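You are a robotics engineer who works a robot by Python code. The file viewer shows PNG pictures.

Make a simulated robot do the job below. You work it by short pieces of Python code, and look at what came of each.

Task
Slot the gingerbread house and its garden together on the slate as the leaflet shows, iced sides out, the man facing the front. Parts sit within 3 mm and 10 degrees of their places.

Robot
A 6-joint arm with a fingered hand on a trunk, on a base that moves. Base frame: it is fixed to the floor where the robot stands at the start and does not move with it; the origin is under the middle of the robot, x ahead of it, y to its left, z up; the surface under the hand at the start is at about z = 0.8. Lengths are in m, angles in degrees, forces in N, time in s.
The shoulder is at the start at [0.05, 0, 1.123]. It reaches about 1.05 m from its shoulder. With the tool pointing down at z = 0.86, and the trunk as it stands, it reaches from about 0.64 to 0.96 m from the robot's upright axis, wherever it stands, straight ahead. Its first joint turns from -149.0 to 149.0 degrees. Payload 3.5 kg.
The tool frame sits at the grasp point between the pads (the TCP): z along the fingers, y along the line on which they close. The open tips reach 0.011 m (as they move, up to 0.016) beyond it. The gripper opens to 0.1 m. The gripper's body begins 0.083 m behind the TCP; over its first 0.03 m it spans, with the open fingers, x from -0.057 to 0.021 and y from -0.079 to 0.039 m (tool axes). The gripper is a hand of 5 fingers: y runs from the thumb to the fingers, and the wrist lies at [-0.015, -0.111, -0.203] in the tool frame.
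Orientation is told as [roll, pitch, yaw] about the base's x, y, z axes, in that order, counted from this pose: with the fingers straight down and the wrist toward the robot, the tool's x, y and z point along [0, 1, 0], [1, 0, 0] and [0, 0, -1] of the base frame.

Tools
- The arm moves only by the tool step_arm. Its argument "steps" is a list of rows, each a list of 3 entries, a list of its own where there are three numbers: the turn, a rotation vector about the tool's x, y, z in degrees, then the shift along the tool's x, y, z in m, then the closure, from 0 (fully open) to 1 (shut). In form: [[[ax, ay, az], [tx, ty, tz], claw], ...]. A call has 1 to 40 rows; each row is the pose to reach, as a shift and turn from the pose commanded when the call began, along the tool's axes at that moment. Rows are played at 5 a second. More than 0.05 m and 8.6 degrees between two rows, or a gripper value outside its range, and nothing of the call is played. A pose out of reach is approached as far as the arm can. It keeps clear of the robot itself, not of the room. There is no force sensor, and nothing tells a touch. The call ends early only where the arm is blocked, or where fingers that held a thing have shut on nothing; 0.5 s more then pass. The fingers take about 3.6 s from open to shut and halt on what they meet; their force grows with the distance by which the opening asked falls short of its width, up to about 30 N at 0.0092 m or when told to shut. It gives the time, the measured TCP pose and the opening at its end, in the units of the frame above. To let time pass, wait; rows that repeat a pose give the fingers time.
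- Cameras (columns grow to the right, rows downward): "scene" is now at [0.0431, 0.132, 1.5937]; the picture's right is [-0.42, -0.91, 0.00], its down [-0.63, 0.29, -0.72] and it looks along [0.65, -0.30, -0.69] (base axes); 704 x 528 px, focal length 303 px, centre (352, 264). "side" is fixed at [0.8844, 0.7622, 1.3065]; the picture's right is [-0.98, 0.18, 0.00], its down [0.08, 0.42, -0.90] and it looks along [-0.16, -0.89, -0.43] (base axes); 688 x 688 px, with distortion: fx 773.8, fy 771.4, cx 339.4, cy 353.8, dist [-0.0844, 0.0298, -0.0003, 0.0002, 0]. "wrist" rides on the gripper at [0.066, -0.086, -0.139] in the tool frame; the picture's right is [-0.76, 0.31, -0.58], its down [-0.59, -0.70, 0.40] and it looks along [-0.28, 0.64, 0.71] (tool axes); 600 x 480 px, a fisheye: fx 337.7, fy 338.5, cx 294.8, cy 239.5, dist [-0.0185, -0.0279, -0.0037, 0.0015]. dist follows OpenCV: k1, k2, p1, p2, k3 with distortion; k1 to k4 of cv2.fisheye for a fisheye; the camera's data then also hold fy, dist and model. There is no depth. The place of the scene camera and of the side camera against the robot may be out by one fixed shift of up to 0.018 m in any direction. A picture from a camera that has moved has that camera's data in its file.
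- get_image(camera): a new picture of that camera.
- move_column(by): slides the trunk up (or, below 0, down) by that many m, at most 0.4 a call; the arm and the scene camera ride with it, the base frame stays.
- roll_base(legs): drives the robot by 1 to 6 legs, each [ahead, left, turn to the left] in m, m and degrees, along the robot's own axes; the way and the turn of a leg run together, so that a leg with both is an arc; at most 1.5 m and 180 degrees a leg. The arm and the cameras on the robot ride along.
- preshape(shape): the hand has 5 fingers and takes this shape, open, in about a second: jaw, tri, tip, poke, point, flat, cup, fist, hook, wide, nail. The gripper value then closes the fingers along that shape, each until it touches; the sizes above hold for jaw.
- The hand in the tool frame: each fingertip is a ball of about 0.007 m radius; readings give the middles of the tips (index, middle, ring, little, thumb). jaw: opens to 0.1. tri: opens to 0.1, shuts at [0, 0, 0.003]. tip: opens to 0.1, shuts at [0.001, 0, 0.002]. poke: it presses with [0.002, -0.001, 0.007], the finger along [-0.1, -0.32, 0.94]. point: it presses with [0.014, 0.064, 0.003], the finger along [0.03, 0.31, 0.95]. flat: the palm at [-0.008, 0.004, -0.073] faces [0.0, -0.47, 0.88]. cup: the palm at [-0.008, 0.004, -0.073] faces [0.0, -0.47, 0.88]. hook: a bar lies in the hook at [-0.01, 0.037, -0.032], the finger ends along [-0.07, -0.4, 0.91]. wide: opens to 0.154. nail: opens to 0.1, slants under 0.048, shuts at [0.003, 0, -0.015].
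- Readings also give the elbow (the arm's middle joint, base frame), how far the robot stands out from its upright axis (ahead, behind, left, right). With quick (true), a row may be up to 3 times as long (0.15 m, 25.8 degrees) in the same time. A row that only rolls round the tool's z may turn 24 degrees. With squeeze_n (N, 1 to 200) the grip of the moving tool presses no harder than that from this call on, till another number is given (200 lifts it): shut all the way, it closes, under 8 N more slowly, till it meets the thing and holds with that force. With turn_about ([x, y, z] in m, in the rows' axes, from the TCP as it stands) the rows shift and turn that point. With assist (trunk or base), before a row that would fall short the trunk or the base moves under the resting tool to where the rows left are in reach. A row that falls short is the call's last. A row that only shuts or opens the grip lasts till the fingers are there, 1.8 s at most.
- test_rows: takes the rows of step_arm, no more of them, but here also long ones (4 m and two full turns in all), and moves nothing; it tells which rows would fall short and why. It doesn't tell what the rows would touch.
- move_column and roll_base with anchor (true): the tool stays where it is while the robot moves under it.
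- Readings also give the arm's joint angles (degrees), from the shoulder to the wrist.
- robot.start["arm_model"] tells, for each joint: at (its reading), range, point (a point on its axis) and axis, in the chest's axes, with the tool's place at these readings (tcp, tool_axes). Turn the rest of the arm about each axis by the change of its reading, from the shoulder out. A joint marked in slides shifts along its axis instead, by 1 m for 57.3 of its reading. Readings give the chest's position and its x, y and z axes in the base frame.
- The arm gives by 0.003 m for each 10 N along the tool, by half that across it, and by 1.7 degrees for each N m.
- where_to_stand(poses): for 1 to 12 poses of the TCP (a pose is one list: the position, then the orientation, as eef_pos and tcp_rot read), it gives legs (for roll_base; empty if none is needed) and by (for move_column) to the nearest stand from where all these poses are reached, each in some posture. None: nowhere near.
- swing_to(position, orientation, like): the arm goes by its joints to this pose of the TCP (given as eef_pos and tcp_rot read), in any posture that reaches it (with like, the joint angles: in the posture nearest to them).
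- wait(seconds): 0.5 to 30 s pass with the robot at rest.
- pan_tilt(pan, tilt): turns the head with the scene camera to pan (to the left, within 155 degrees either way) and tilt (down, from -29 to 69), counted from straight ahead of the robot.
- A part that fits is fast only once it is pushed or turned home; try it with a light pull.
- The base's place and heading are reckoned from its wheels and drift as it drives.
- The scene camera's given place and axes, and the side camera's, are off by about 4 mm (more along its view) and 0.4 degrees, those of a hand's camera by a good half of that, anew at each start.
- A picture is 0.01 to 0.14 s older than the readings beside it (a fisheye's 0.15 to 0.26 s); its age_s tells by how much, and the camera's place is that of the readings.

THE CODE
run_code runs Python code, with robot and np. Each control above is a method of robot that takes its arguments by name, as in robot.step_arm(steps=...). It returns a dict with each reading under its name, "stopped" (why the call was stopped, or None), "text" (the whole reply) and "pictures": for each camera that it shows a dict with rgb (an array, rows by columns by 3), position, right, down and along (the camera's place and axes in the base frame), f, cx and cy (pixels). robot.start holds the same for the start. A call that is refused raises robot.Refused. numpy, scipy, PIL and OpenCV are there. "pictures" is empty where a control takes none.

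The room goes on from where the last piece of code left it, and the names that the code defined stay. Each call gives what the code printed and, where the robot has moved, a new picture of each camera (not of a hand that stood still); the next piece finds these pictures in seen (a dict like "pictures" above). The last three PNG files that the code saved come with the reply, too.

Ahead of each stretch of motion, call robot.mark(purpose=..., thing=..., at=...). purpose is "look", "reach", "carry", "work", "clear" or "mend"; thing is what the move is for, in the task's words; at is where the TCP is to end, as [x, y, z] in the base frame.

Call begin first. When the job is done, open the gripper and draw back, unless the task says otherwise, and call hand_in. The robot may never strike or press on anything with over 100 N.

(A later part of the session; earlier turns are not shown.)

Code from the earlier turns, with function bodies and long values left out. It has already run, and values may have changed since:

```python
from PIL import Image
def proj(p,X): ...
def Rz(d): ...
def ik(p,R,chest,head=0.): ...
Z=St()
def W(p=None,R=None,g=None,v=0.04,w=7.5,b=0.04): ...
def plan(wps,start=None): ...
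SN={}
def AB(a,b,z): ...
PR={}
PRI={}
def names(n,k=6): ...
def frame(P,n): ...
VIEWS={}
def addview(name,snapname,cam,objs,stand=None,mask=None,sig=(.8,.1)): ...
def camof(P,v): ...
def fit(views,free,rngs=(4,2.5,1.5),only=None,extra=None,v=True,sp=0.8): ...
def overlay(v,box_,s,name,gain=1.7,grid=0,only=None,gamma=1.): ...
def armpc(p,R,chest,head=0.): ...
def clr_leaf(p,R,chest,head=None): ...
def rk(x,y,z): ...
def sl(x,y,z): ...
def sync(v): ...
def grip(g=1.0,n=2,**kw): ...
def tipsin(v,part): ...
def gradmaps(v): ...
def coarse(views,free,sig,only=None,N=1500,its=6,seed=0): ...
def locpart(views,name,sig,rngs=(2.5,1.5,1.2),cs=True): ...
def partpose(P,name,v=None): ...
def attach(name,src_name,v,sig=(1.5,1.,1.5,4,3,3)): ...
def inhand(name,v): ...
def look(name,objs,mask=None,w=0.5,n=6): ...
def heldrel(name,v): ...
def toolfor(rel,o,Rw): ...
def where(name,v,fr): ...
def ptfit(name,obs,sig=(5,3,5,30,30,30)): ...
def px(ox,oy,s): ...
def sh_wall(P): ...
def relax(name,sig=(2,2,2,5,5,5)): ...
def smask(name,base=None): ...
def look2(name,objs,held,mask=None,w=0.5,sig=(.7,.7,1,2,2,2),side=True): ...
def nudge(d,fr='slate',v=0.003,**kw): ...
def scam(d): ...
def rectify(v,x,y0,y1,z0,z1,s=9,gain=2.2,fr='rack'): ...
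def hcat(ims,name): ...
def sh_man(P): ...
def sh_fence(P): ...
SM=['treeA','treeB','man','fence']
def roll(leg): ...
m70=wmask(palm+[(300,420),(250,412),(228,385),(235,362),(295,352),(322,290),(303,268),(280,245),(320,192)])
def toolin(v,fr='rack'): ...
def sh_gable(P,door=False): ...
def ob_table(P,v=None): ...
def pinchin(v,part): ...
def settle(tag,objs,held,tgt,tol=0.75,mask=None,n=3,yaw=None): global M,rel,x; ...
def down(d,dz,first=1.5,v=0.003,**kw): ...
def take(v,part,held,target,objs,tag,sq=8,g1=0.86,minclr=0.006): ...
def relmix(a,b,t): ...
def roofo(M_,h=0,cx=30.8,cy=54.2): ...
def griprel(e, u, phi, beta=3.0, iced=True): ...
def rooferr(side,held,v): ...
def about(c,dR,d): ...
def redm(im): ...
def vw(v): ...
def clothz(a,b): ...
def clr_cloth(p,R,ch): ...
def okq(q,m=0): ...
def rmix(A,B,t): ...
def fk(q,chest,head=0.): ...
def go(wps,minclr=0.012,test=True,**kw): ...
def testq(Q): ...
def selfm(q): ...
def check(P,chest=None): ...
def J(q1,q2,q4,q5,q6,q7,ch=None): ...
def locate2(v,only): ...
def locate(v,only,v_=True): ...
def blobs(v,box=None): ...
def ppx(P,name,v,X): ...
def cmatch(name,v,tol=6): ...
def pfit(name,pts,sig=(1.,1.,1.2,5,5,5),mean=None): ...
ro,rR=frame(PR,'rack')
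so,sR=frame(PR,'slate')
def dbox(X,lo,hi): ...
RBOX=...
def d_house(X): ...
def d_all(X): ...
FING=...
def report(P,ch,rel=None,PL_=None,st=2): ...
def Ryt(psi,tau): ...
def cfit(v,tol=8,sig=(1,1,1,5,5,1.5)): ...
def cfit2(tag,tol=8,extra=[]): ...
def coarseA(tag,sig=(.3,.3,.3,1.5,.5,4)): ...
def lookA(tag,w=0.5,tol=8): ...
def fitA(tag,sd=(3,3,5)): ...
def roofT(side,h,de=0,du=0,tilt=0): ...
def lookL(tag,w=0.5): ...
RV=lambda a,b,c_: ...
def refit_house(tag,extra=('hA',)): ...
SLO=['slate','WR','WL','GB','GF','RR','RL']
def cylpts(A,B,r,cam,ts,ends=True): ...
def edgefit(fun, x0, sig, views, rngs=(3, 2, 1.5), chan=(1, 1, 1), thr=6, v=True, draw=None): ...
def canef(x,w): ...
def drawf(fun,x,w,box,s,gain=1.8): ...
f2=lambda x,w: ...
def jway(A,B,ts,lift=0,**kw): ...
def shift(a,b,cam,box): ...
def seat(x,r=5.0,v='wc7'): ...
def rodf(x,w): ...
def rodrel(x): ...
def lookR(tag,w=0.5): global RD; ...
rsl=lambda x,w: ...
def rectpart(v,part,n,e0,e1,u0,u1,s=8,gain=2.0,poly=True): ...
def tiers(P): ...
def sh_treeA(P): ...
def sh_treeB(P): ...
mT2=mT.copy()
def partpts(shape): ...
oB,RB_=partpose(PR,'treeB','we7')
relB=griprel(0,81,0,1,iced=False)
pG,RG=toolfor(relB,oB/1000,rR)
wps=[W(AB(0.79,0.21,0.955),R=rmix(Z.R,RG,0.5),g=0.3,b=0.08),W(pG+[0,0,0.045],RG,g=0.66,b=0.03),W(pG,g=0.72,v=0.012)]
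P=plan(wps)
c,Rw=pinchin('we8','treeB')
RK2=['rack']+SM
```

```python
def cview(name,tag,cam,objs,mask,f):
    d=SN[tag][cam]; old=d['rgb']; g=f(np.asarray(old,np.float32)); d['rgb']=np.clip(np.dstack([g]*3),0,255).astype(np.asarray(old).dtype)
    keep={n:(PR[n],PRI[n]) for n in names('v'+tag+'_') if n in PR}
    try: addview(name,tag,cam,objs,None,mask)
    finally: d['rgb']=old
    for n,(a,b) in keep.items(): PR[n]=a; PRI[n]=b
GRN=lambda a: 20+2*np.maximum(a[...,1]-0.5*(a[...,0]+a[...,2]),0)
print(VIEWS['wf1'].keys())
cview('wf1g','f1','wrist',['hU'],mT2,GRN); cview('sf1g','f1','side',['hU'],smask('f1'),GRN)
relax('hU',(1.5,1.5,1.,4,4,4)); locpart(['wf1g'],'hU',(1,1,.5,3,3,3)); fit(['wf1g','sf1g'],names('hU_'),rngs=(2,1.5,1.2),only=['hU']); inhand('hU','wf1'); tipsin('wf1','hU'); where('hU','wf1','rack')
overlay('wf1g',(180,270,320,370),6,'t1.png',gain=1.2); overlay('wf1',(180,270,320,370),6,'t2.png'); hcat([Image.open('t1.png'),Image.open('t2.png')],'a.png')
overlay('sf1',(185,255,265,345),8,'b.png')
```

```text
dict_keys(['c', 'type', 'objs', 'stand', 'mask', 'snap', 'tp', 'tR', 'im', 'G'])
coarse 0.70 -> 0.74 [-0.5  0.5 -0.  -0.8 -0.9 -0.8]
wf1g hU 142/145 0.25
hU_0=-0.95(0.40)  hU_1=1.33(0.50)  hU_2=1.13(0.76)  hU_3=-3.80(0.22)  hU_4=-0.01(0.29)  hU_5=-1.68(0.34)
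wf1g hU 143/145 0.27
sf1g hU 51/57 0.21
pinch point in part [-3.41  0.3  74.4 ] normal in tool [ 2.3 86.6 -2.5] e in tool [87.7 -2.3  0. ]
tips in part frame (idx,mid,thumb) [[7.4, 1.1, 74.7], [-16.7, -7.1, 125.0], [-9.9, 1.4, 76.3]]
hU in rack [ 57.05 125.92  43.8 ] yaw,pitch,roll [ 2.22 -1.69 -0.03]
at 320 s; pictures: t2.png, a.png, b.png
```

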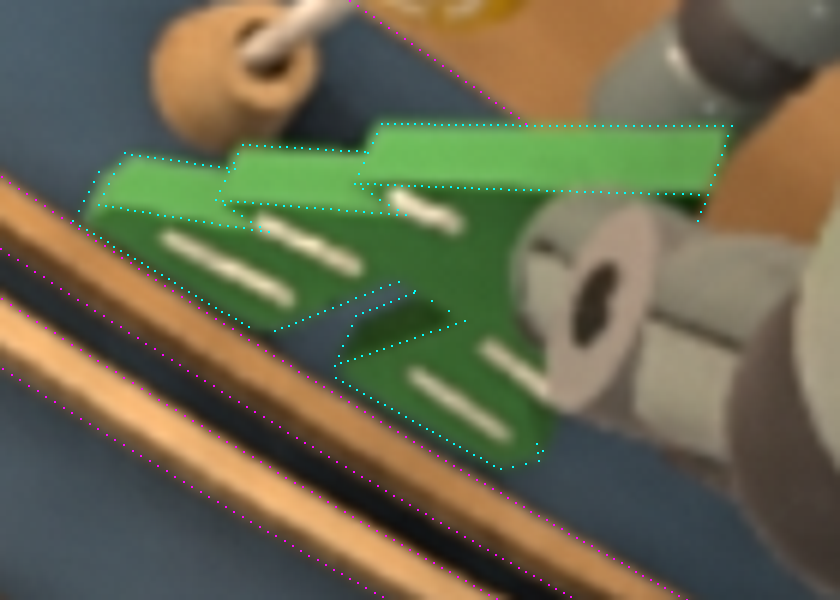

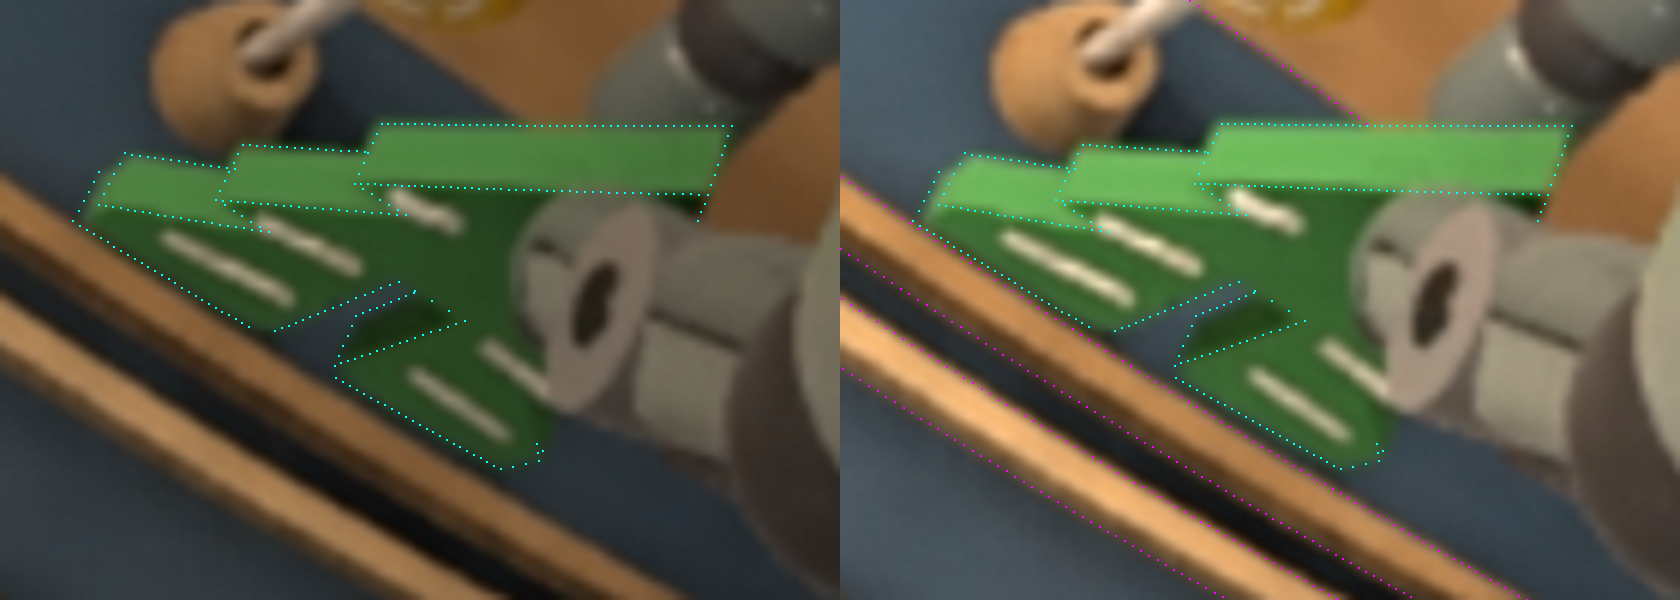

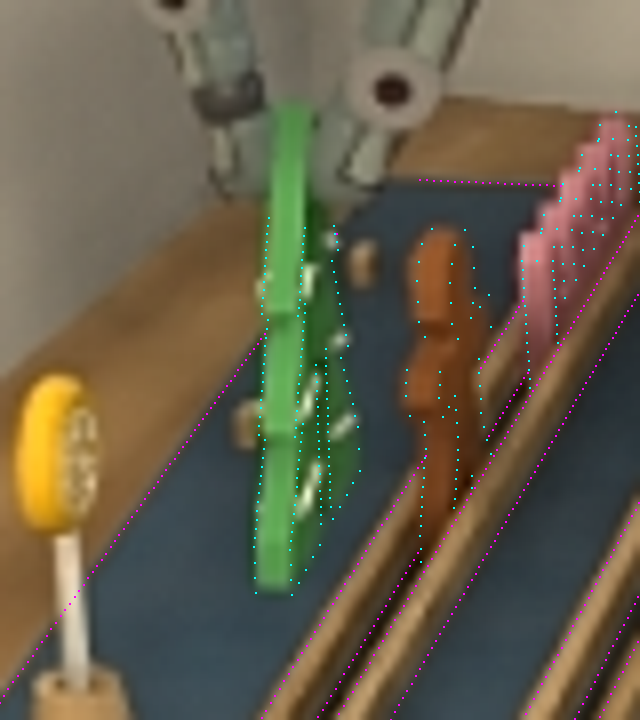

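```python
print(SN['f1']['wrist'].keys(), np.abs(VIEWS['wf1g']['im']-VIEWS['wf1']['im']).max())
rel=heldrel('hU','wf1'); PT=partpts('treeB')
pH,RH=toolfor(rel,sl(60,-90,73),sR@Rz(-90))
wps=[W(Z.p+rR@np.array([-0.012,0.012,0.06]),R=rmix(Z.R,RH,0.08),v=0.03,b=0.03),W(AB(0.80,0.21,0.995),R=rmix(Z.R,RH,0.55),b=0.08,w=8),W(pH+[0,0,0.025],RH,v=0.03,w=8,b=0.02),W(pH,RH,v=0.008)]
P=plan(wps); check(P); report(P,Z.chest,rel,PT)
```

```text
dict_keys(['position', 'right', 'down', 'along', 'f', 'cx', 'cy', 'fy', 'dist', 'model', 'age_s', 'rgb']) 234.0
rows 19 ok True qmin [ -16.7   83.3    0.     4.6  -35.1 -111.5   -7.8] qmax [ 22.8  88.8   0.    7.5   4.6 -47.3 131.8] leaf clr 0.056 at 0 self 8.5
[0.928 0.056 0.935] [ 23.  83.   0.   8.   5. -47.  -8.] part ('lolly', 36) hand ('leaf', 56)
[0.915 0.067 0.979] [ 20.  87.   0.   7.  -3. -51.   5.] part ('lolly', 48) hand ('leaf', 88)
[0.878 0.112 0.991] [ 13.  89.   0.   5. -18. -57.  33.] part ('cloth', 79) hand ('leaf', 97)
[0.84  0.16  0.993] [  4.  89.   0.   5. -29. -67.  58.] part ('cloth', 57) hand ('leaf', 98)
[0.8   0.203 0.993] [ -3.  89.   0.   5. -34. -80.  78.] part ('cloth', 66) hand ('leaf', 98)
[0.759 0.241 0.992] [ -9.  89.   0.   6. -35. -93.  96.] part ('cloth', 67) hand ('leaf', 76)
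[0.717 0.274 0.989] [ -13.   89.    0.    6.  -32. -104.  114.] part ('cloth', 80) hand ('leaf', 86)
[0.682 0.301 0.984] [ -16.   88.    0.    7.  -26. -111.  129.] part ('house', 77) hand ('leaf', 103)
[0.677 0.305 0.967] [ -17.   87.    0.    7.  -25. -111.  132.] part ('house', 68) hand ('leaf', 108)
[0.677 0.305 0.961] [ -17.   86.    0.    7.  -25. -110.  132.] part ('cloth', 68) hand ('house', 108)
[0.677 0.305 0.961] [ -17.   86.    0.    7.  -25. -110.  132.] part ('cloth', 68) hand ('house', 108)
at 320 s; pictures: none, as the robot has not moved
```

```python
def look3(tag,objs,held,f,mask=None,w=0.5,sig=(.7,.7,.5,2,2,2),side=True,extra=(),pri=(1.5,1.5,1.,4,4,4)):
    mask=mT2 if mask is None else mask
    relax(held,pri); look(tag,objs,mask,w); o2=[held]+list(extra)
    cview('w'+tag+'g',tag,'wrist',objs,mask,f); vs=['w'+tag+'g']
    locpart(vs,held,sig)
    if side: cview('s'+tag+'g',tag,'side',objs,smask(tag),f); vs.append('s'+tag+'g')
    fit(vs,sum([names(o+'_') for o in o2],[]),rngs=(2,1.5,1.2),only=o2); inhand(held,'w'+tag); fr='slate' if 'slate' in objs else 'rack'
    for o in extra: where(o,'w'+tag,fr)
    x=where(held,'w'+tag,fr); sync('w'+tag); return x,heldrel(held,'w'+tag)
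go(wps)
x,rel=look3('f2',SLO+['hU'],'hU',GRN)
overlay('wf2',(130,230,350,400),4.5,'a.png')
u=proj(camof(PR,'se2'),sl(60,-90,85))[0].astype(int); overlay('sf2g',(u[0]-50,u[1]-70,u[0]+50,u[1]+70),7,'b.png',gain=1.3)
```

```text
rows 19 ok True qmin [ -16.7   83.3    0.     4.6  -35.1 -111.5   -7.8] qmax [ 22.8  88.8   0.    7.5   4.6 -47.3 131.8] leaf clr 0.056 at 0 self 8.5
t 323.8 stopped None pos [0.7434, -0.0107, 0.9609] [0.1, 2.4, -119.2] gap 0.0033 q [-16.3, 86.1, 0.0, 7.2, -25.2, -110.2, 131.6] chest [0.1508, -0.0802, 1.2109] err mm [ 1.2 -0.8 -0.1] deg [-0.14 -0.13 -0.03]
gap 0.0033 [[0.0007, 0.0111, 0.0035], [-0.0075, -0.0149, -0.0497], [0.0007, -0.0063, 0.0023]]
coarse 0.63 -> 0.78 [-0.7  2.3 -0.6]
wf2 slate 270/277 0.21
vf2_0=-1.22(0.34)  vf2_1=2.78(0.43)  vf2_2=-0.09(0.41)  vf2_3=0.06(0.13)  vf2_4=0.03(0.13)  vf2_5=-0.07(0.06)
coarse 0.74 -> 0.76 [-0.   0.2  0.   0.  -1.   0.5]
wf2g hU 130/145 0.26
hU_0=-0.97(0.37)  hU_1=1.67(0.50)  hU_2=0.70(0.74)  hU_3=-3.26(0.22)  hU_4=-0.16(0.26)  hU_5=-1.51(0.36)
wf2g hU 133/151 0.21
sf2g hU 90/106 0.36
pinch point in part [-3.1  -0.3  73.23] normal in tool [ 1.6 87.2 -2.3] e in tool [88.3 -1.6  0.5]
hU in slate [ 59.38 -87.77  74.13] yaw,pitch,roll [-90.67   0.18  -0.46]
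sync [ 0.23  1.78 -0.03] [-0.06 -0.06 -0.02]
at 324 s; pictures: scene, wrist, side, a.png, b.png
```

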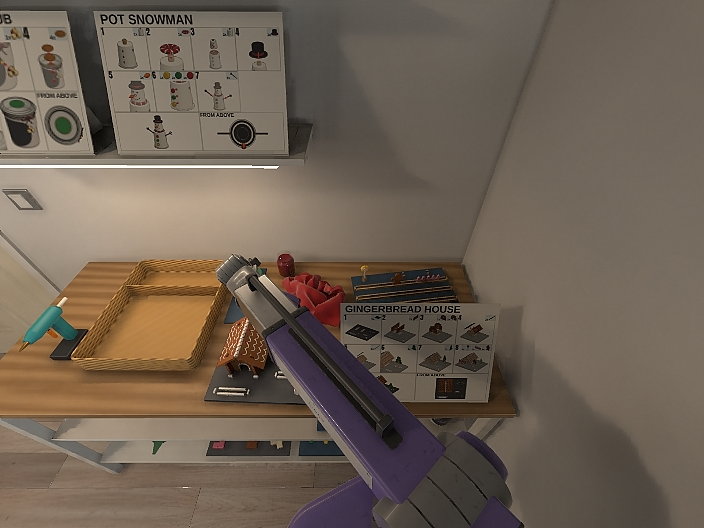

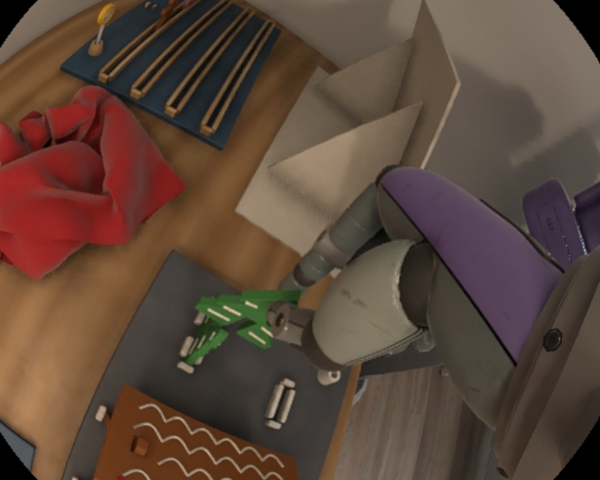

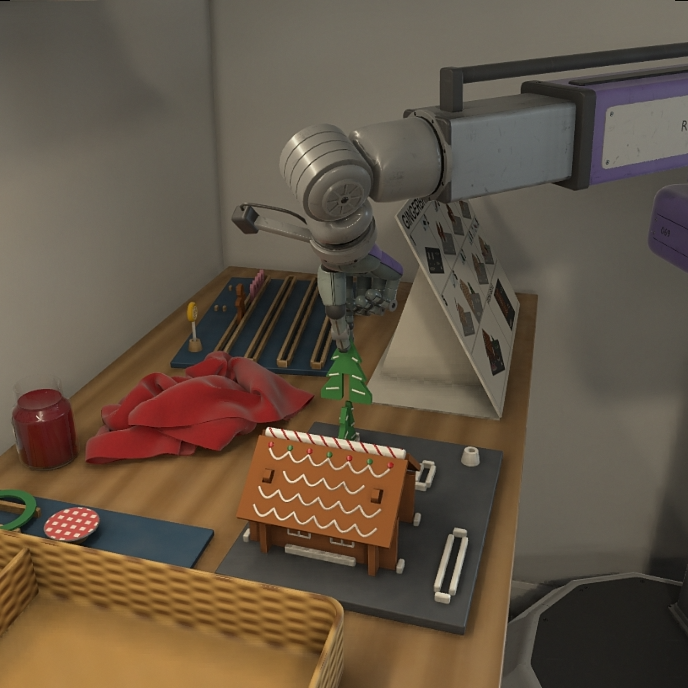

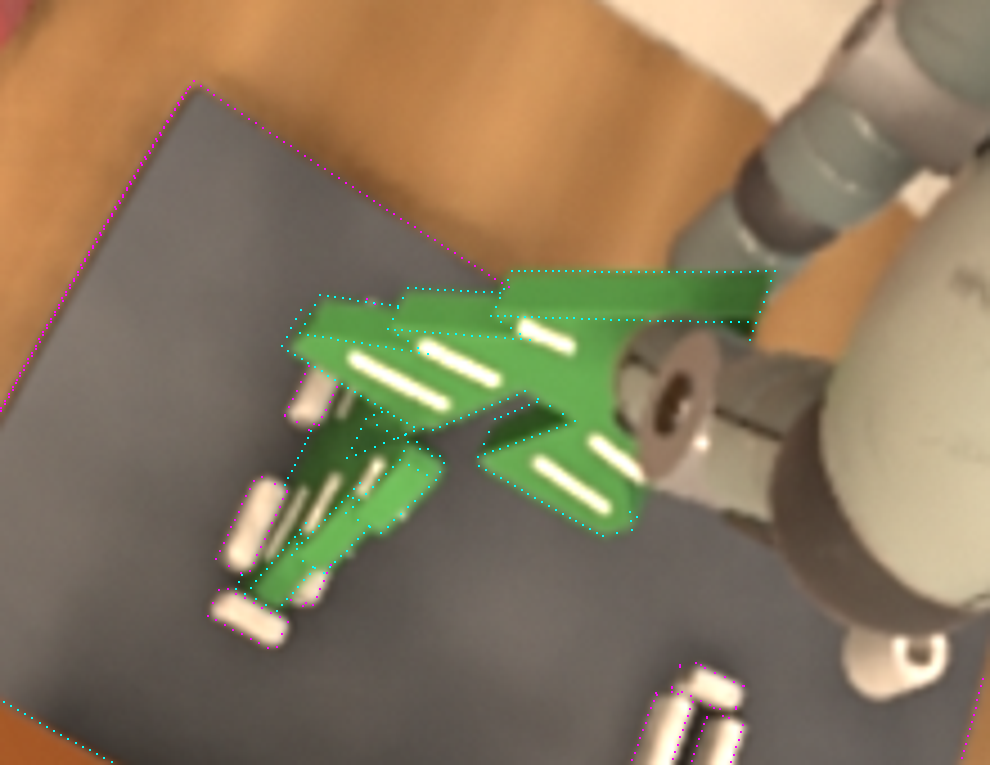

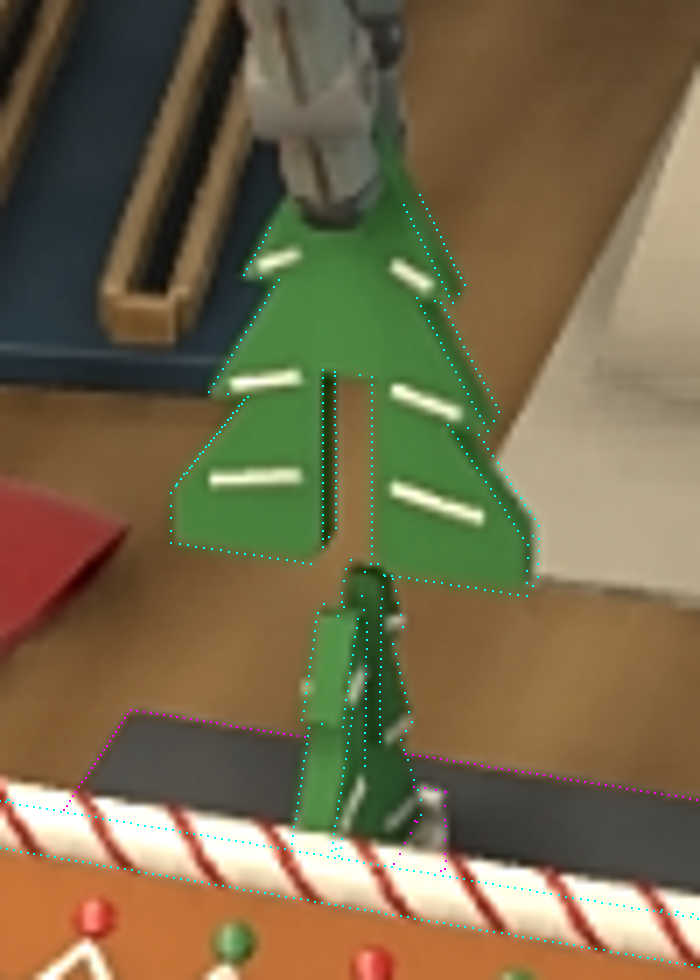

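```python
p,R=toolfor(rel,sl(60.0,-90.2,69.5),sR@Rz(-90.3))
go([W(p,R,v=0.002,w=1,b=0.002),W(p-[0,0,0.028],v=0.005)])
x,rel=look3('f3',SLO+['hU'],'hU',GRN)
overlay('wf3',(130,230,350,400),4.5,'a.png')
u=proj(camof(PR,'se2'),sl(60,-90,75))[0].astype(int); overlay('sf3g',(u[0]-50,u[1]-60,u[0]+50,u[1]+60),7,'b.png',gain=1.3)
```

```text
rows 11 ok True qmin [ -16.9   82.8    0.     7.1  -25.5 -110.2  131.9] qmax [ -16.8   85.9    0.     7.2  -25.1 -107.1  133.2] leaf clr 0.119 at 4 self 9.8
t 326.6 stopped None pos [0.7426, -0.0117, 0.9282] [0.7, 2.3, -118.7] gap 0.0033 q [-16.4, 83.1, 0.0, 7.2, -25.3, -107.0, 132.7] chest [0.1508, -0.0802, 1.2109] err mm [ 1.1 -1.6 -0.1] deg [-0.08 -0.21  0.09]
gap 0.0033 [[0.0007, 0.0111, 0.0035], [-0.0075, -0.0149, -0.0497], [0.0007, -0.0063, 0.0023]]
coarse 0.69 -> 0.79 [-0.4  1.4 -0.5]
wf3 slate 277/285 0.21
vf3_0=-0.77(0.27)  vf3_1=1.75(0.36)  vf3_2=0.11(0.36)  vf3_3=0.05(0.12)  vf3_4=0.06(0.12)  vf3_5=-0.05(0.06)
coarse 0.73 -> 0.74 [-0.1  0.  -0.1 -0.1  0.2 -0.9]
wf3g hU 116/138 0.30
hU_0=-0.56(0.37)  hU_1=1.05(0.51)  hU_2=-0.31(0.76)  hU_3=-3.36(0.23)  hU_4=-0.27(0.27)  hU_5=-1.70(0.39)
wf3g hU 122/143 0.32
sf3g hU 76/93 0.41
pinch point in part [-3.   -0.38 73.  ] normal in tool [ 1.8 87.2 -2.2] e in tool [88.1 -1.7  0.7]
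hU in slate [ 59.74 -89.42  42.98] yaw,pitch,roll [-90.05   0.12  -0.11]
sync [0.03 0.56 1.25] [ 0.05 -0.11  0.12]
at 327 s; pictures: scene, wrist, side, a.png, b.png
```

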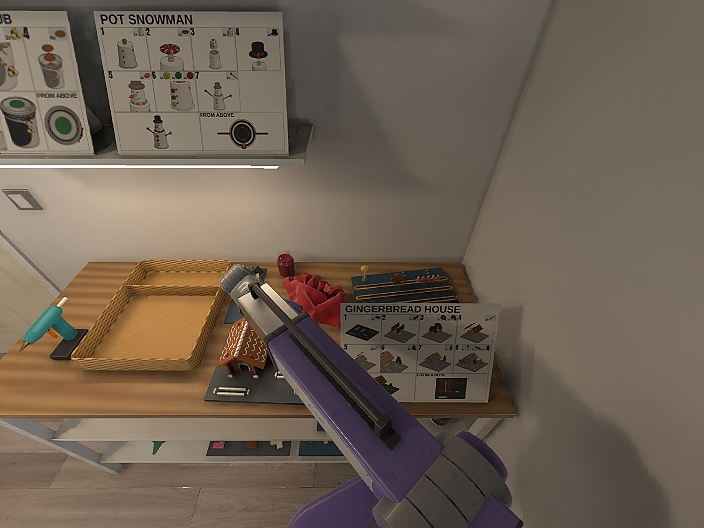

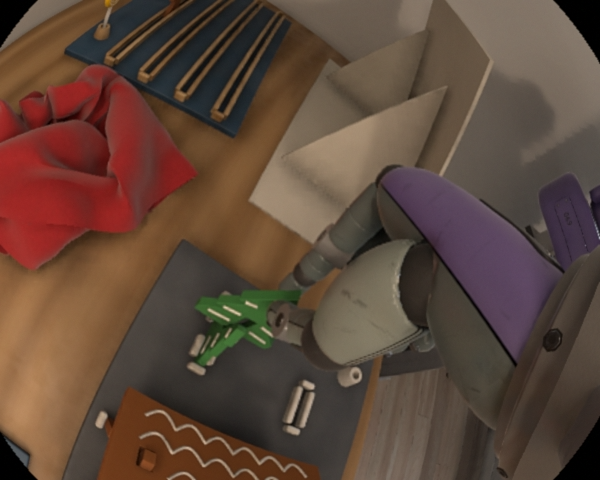

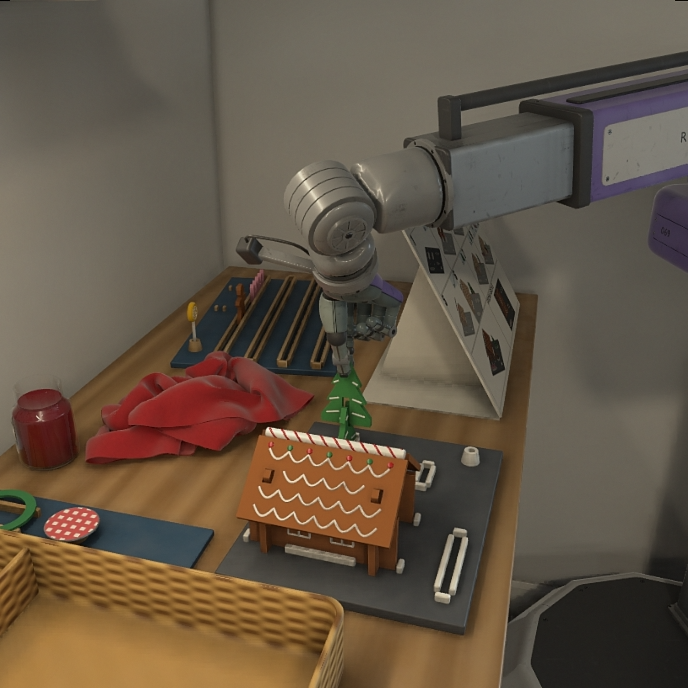

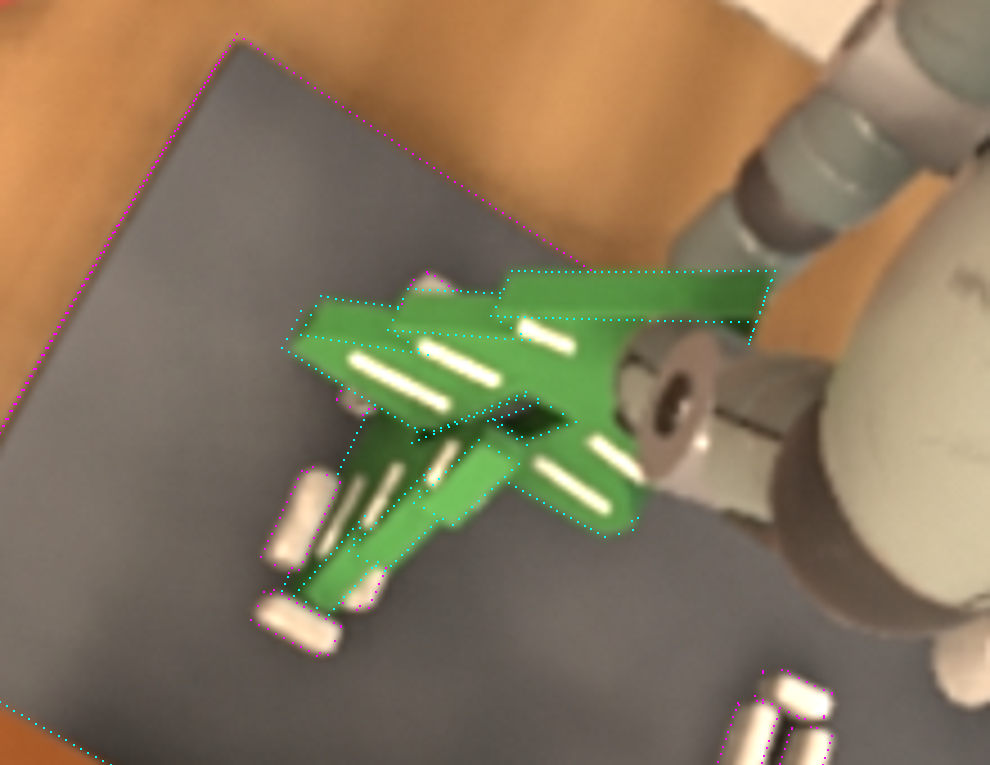

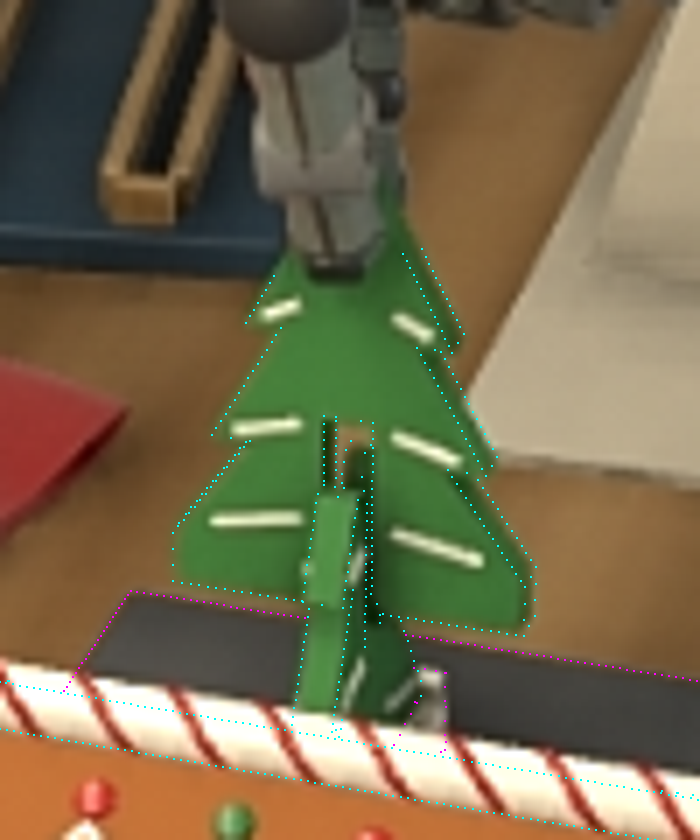

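```python
down([0.2,-0.7],15.5,first=2,v=0.003)
x,rel=look3('f4',SLO+['hU'],'hU',GRN,extra=())
overlay('wf4',(130,230,350,400),4.5,'a.png')
u=proj(camof(PR,'se2'),sl(60,-90,65))[0].astype(int); overlay('sf4g',(u[0]-50,u[1]-60,u[0]+50,u[1]+50),7,'b.png',gain=1.3)
```

```text
rows 8 ok True qmin [ -16.9   81.5    0.     7.2  -25.1 -107.1  133.1] qmax [ -16.9   82.9    0.     7.3  -25.  -105.7  133.7] leaf clr 0.12 at 1 self 12.9
t 329.0 stopped None pos [0.7421, -0.0129, 0.9133] [0.7, 2.3, -118.7] gap 0.0039 q [-16.3, 81.6, 0.0, 7.3, -25.1, -105.6, 133.3] chest [0.1508, -0.0802, 1.2109] err mm [ 0.7 -2.7 -0.8] deg [-0.13 -0.11 -0.03]
gap 0.0039 [[0.0007, 0.0111, 0.0035], [-0.0075, -0.0149, -0.0497], [0.0007, -0.0046, 0.0026]]
coarse 0.64 -> 0.78 [ 0.1  2.2 -1.1]
wf4 slate 287/291 0.24
vf4_0=-0.43(0.23)  vf4_1=2.21(0.32)  vf4_2=-0.72(0.33)  vf4_3=0.05(0.12)  vf4_4=0.08(0.12)  vf4_5=-0.04(0.06)
coarse 0.65 -> 0.71 [-0.3  0.2  0.   0.6 -0.3 -1.8]
wf4g hU 104/130 0.25
hU_0=-0.83(0.36)  hU_1=1.17(0.50)  hU_2=-0.83(0.74)  hU_3=-2.58(0.24)  hU_4=-0.14(0.27)  hU_5=-3.22(0.40)
wf4g hU 105/129 0.28
sf4g hU 72/91 0.30
pinch point in part [-3.28  0.   72.91] normal in tool [ 3.2 86.5 -1.4] e in tool [86.7 -3.2  0.6]
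hU in slate [ 60.22 -90.16  26.69] yaw,pitch,roll [-88.56   0.88   0.01]
sync [ 0.08 -0.86 -0.85] [0.01 0.05 0.  ]
at 330 s; pictures: scene, wrist, side, a.png, b.png
```

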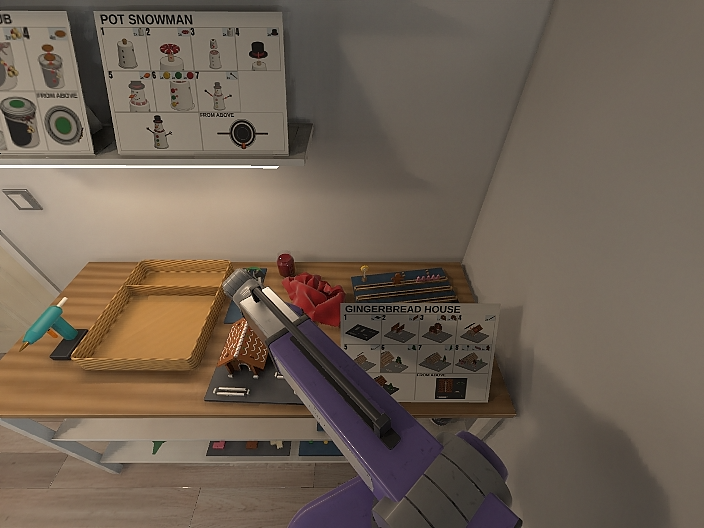

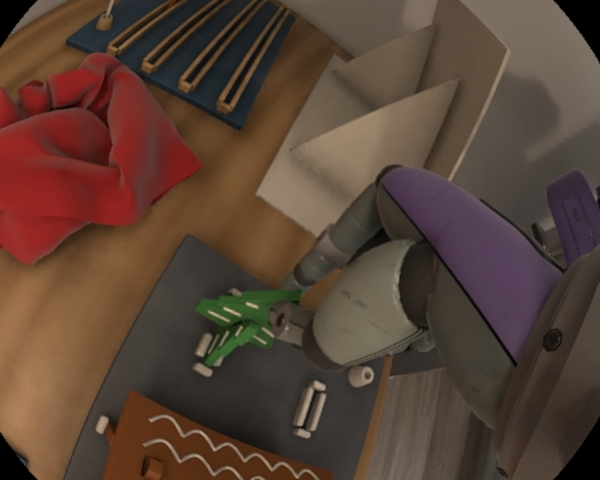

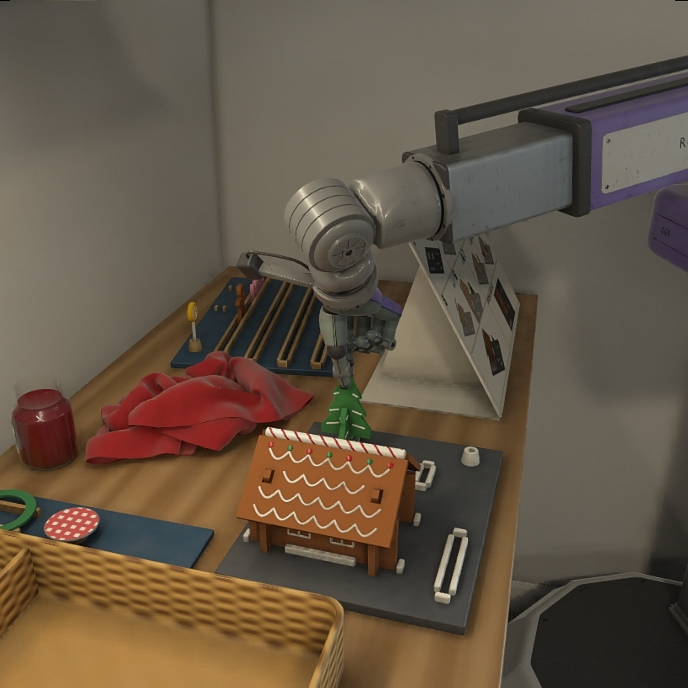

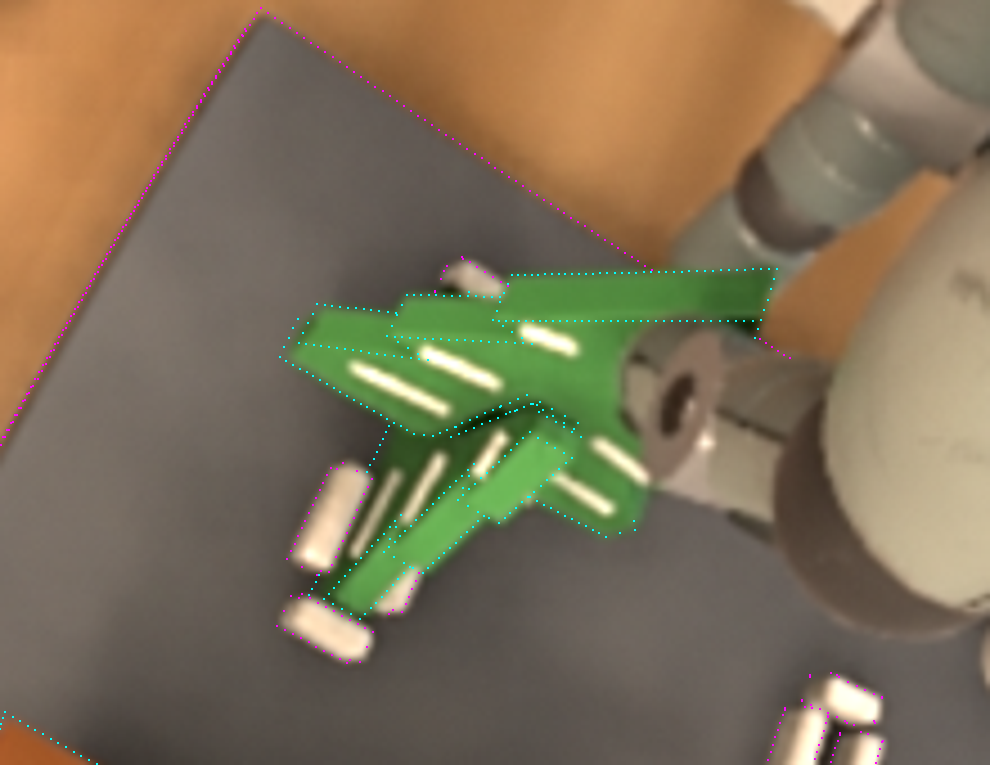

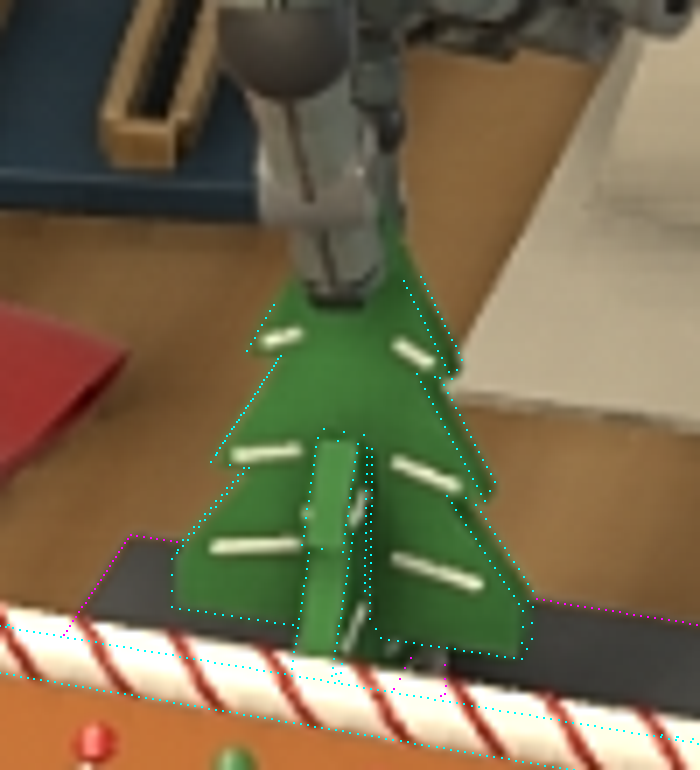

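```python
down([-0.1,1.0],25.6,first=6,v=0.004)
x,rel=look3('f5',SLO+['hU'],'hU',GRN,extra=())
overlay('wf5',(130,230,400,430),4,'a.png')
```

```text
rows 11 ok True qmin [ -16.8   79.     0.     7.3  -25.  -105.6  133.6] qmax [ -16.8   81.4    0.     7.6  -24.7 -103.6  134.7] leaf clr 0.12 at 0 self 14.4
t 331.8 stopped None pos [0.7436, -0.0124, 0.8887] [0.7, 2.3, -118.7] gap 0.0039 q [-16.3, 79.3, 0.0, 7.6, -24.9, -103.5, 134.3] chest [0.1508, -0.0802, 1.2109] err mm [ 1.8 -2.2  1. ] deg [-0.14 -0.16 -0.04]
gap 0.0039 [[0.0007, 0.0111, 0.0035], [-0.0075, -0.0149, -0.0497], [0.0007, -0.0046, 0.0026]]
coarse 0.60 -> 0.76 [-0.7  2.5 -0.4]
wf5 slate 300/311 0.21
vf5_0=-1.23(0.18)  vf5_1=2.64(0.25)  vf5_2=-0.15(0.28)  vf5_3=0.04(0.12)  vf5_4=0.10(0.11)  vf5_5=-0.05(0.06)
coarse 0.70 -> 0.71 [-0.  -0.  -0.  -0.4 -0.8 -0.3]
wf5g hU 106/124 0.30
hU_0=-0.87(0.36)  hU_1=1.21(0.50)  hU_2=-0.73(0.74)  hU_3=-3.03(0.24)  hU_4=-0.54(0.28)  hU_5=-3.47(0.42)
wf5g hU 102/124 0.32
sf5g hU 44/59 0.29
pinch point in part [-3.24  0.02 73.01] normal in tool [ 3.4 86.1 -1.8] e in tool [86.5 -3.4  0.9]
hU in slate [ 60.39 -89.14   1.23] yaw,pitch,roll [-88.37   0.45  -0.26]
sync [0.79 0.22 0.23] [-0.03  0.01 -0.01]
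at 332 s; pictures: scene, wrist, side, a.png
```

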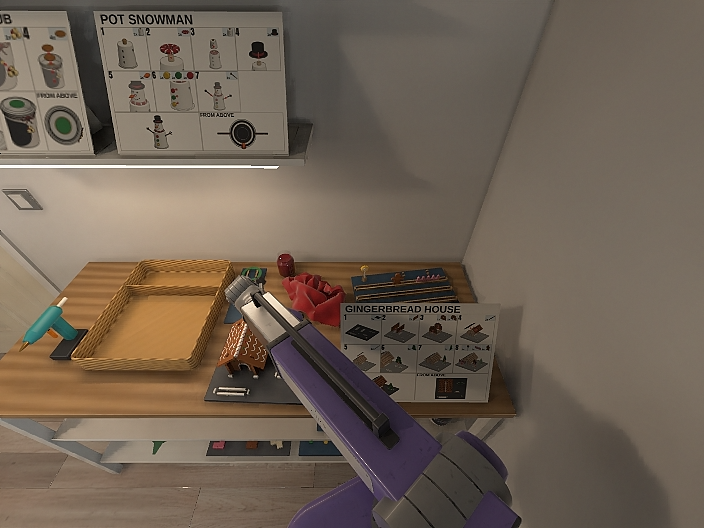

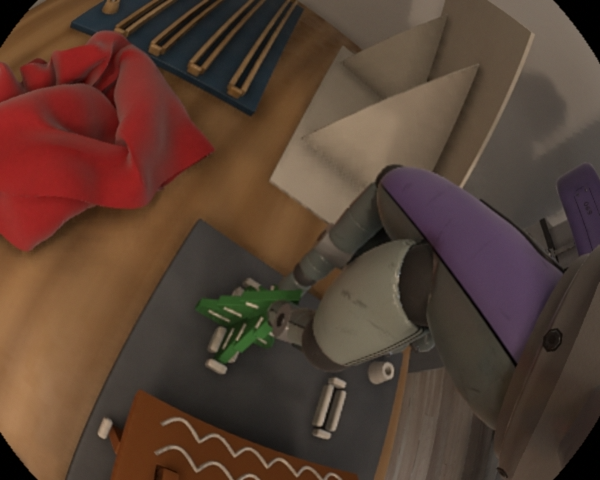

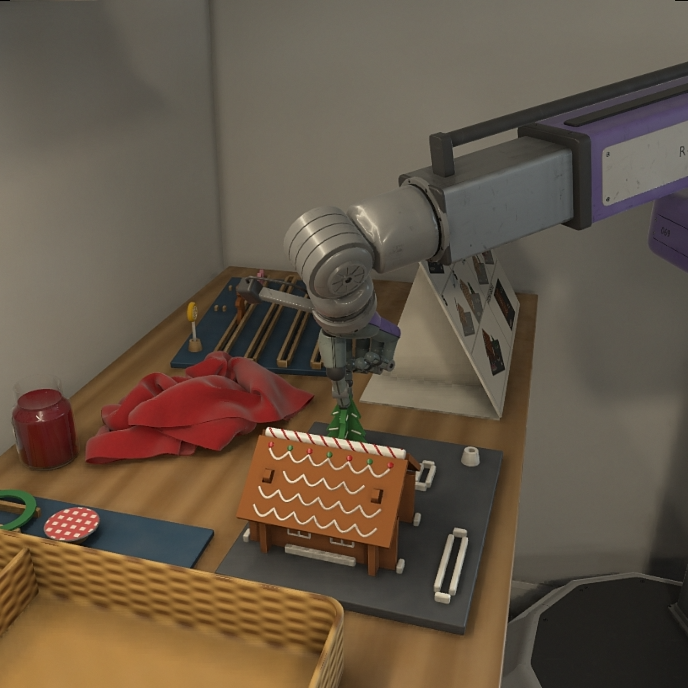

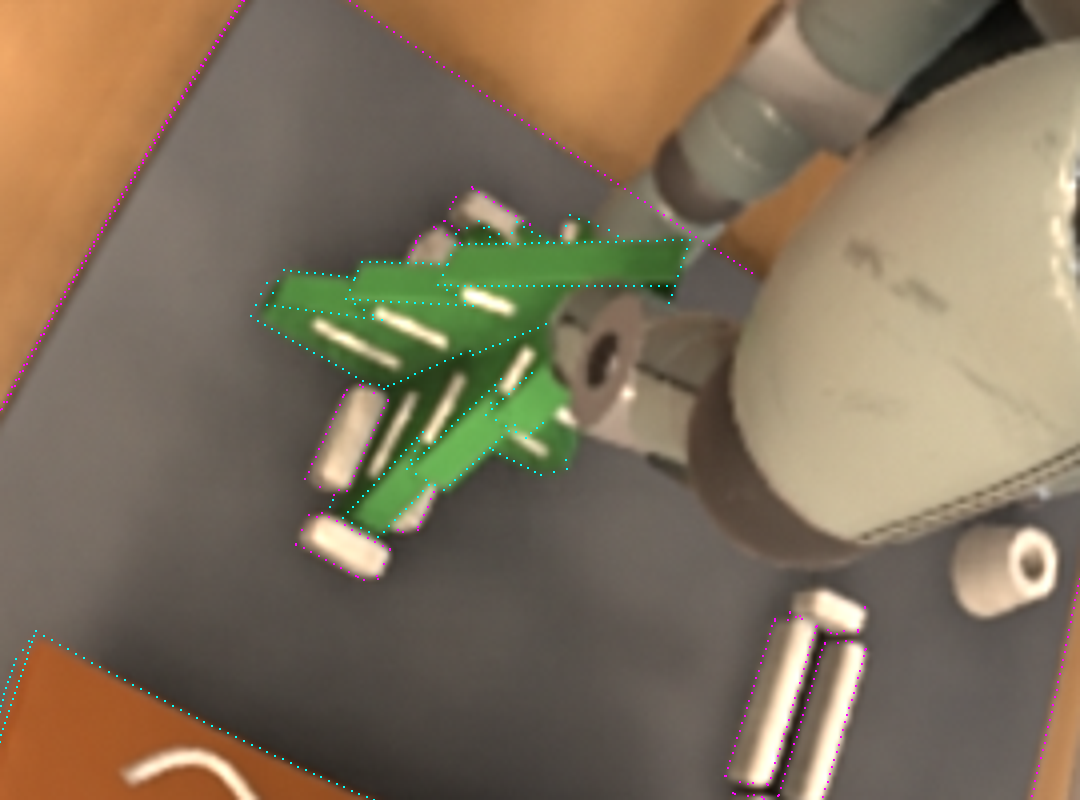

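```python
for phi in (-45,-35,-25,0,15,25,35,45):
  for beta in (0,5):
    relL=griprel(0,62,phi,beta,iced=False)
    pG,RG=toolfor(relL,rk(101,140,0),rR); qg=ik(pG,RG,Z.chest,Z.head)
    s=''
    for dz in (0,25):
        pT,RT=toolfor(relL,sl(-85,-115,dz),sR); q=ik(pT,RT,Z.chest,Z.head); s+=' | %s %s'%(np.round(q[[0,1,3,4,5,6]],1),d_all(np.r_[pT+FING@RT.T,armpc(pT,RT,Z.chest,Z.head)]))
    print(phi,beta,'pick',np.round(qg[[0,1,3,4,5,6]]),round(clr_leaf(pG,RG,Z.chest),3),s)
o,R=frame(PR,'rack')
for v in VIEWS:
    if v[0]=='w':
        c=camof(PR,v); cp=R.T@(c['position']*1000-o); uv=proj(c,rk(101,140,62))[0]
        if cp[0]>90 and 0<uv[0]<600 and 0<uv[1]<480: print(v,np.round(cp),np.round(uv))
```

```text
-45 0 pick [ 33.  73.  13.  59. -56. -29.] -0.026  | [ -6.2  48.7  -9.8 126.8 -10.8 -74.3] ('leaf', 21) | [ -6.2  52.4 -10.8 108.   -9.1 -55.2] ('leaf', 29)
-45 5 pick [ 33.  74.  14.  56. -61. -27.] -0.019  | [ -2.7  51.   -9.5  91.8 -15.4 -41.7] ('leaf', 20) | [ -2.7  54.8 -10.4  78.4 -15.7 -27.8] ('leaf', 24)
-35 0 pick [ 31.  75.  13.  49. -52. -27.] -0.011  | [-11.3  54.1 -10.1  -4.4  -5.   54.1] ('leaf', 30) | [-11.3  58.1 -10.9  -2.5  -9.   52.1] ('leaf', 39)
-35 5 pick [ 31.  76.  13.  46. -57. -24.] -0.003  | [ -7.9  56.5  -9.8  28.8 -12.2  18.9] ('leaf', 27) | [ -7.9  60.5 -10.5  21.9 -15.9  26. ] ('leaf', 34)
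-25 0 pick [ 29.  76.  12.  38. -48. -23.] 0.001  | [-16.4  59.2  -9.8 -30.2 -18.8  76.5] ('leaf', 43) | [-16.4  63.4 -10.5 -25.1 -22.5  71.1] ('leaf', 51)
-25 5 pick [ 29.  77.  13.  35. -53. -21.] 0.009  | [-13.2  61.5  -9.5  -9.6 -22.2  54.6] ('leaf', 39) | [-13.2  65.7 -10.1  -8.2 -26.3  53. ] ('leaf', 46)
0 0 pick [ 22.  78.  11.   5. -42.  -8.] 0.017  | [-27.4  68.1  -7.1 -38.6 -51.2  74.1] ('cloth', 65) | [-27.4  71.9  -7.6 -36.8 -54.2  71.2] ('leaf', 76)
0 5 pick [ 21.  79.  12.   4. -48.  -7.] 0.025  | [-24.9  70.1  -6.7 -31.2 -53.1  66.6] ('cloth', 65) | [-24.9  73.9  -7.2 -29.8 -56.4  64.3] ('leaf', 75)
15 0 pick [ 17.  78.  11. -18. -41.   4.] 0.013  | [-32.2  70.1  -4.7 -42.5 -67.   69.8] ('cloth', 65) | [-32.2  73.5  -5.1 -41.6 -69.6  67.4] ('cloth', 90)
15 5 pick [ 17.  79.  12. -17. -47.   3.] 0.021  | [-30.1  71.8  -4.2 -37.1 -68.9  65.1] ('cloth', 65) | [-30.1  75.2  -4.6 -36.4 -71.7  62.9] ('leaf', 90)
25 0 pick [ 14.  77.  11. -32. -43.  11.] 0.005  | [-34.8  70.2  -2.9 -45.3 -76.2  66.5] ('cloth', 65) | [-34.8  73.4  -3.3 -44.8 -78.4  64.2] ('house', 85)
25 5 pick [ 14.  78.  12. -31. -49.  10.] 0.013  | [-32.8  71.8  -2.3 -40.7 -78.2  63. ] ('house', 65) | [-32.8  74.9  -2.7 -40.3 -80.6  60.9] ('house', 84)
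35 0 pick [ 11.  76.  11. -46. -46.  17.] -0.005  | [-36.8  69.6  -1.  -48.3 -84.4  62.9] ('house', 59) | [-36.8  72.6  -1.5 -48.2 -86.4  60.7] ('house', 78)
35 5 pick [ 11.  77.  12. -43. -51.  15.] 0.003  | [-35.   71.   -0.4 -44.4 -86.5  60.4] ('house', 60) | [-35.   73.9  -0.9 -44.3 -88.6  58.3] ('house', 77)
45 0 pick [  8.  74.  12. -58. -49.  22.] -0.021  | [-38.5  68.4   0.8 -51.7 -91.7  58.9] ('house', 56) | [-38.5  71.1   0.3 -51.8 -93.4  56.8] ('house', 71)
45 5 pick [  8.  75.  13. -55. -55.  20.] -0.013  | [-36.8  69.6   1.4 -48.2 -94.   57.2] ('house', 58) | [-36.8  72.3   1.  -48.3 -95.8  55.1] ('house', 70)
at 332 s; pictures: none, as the robot has not moved
```

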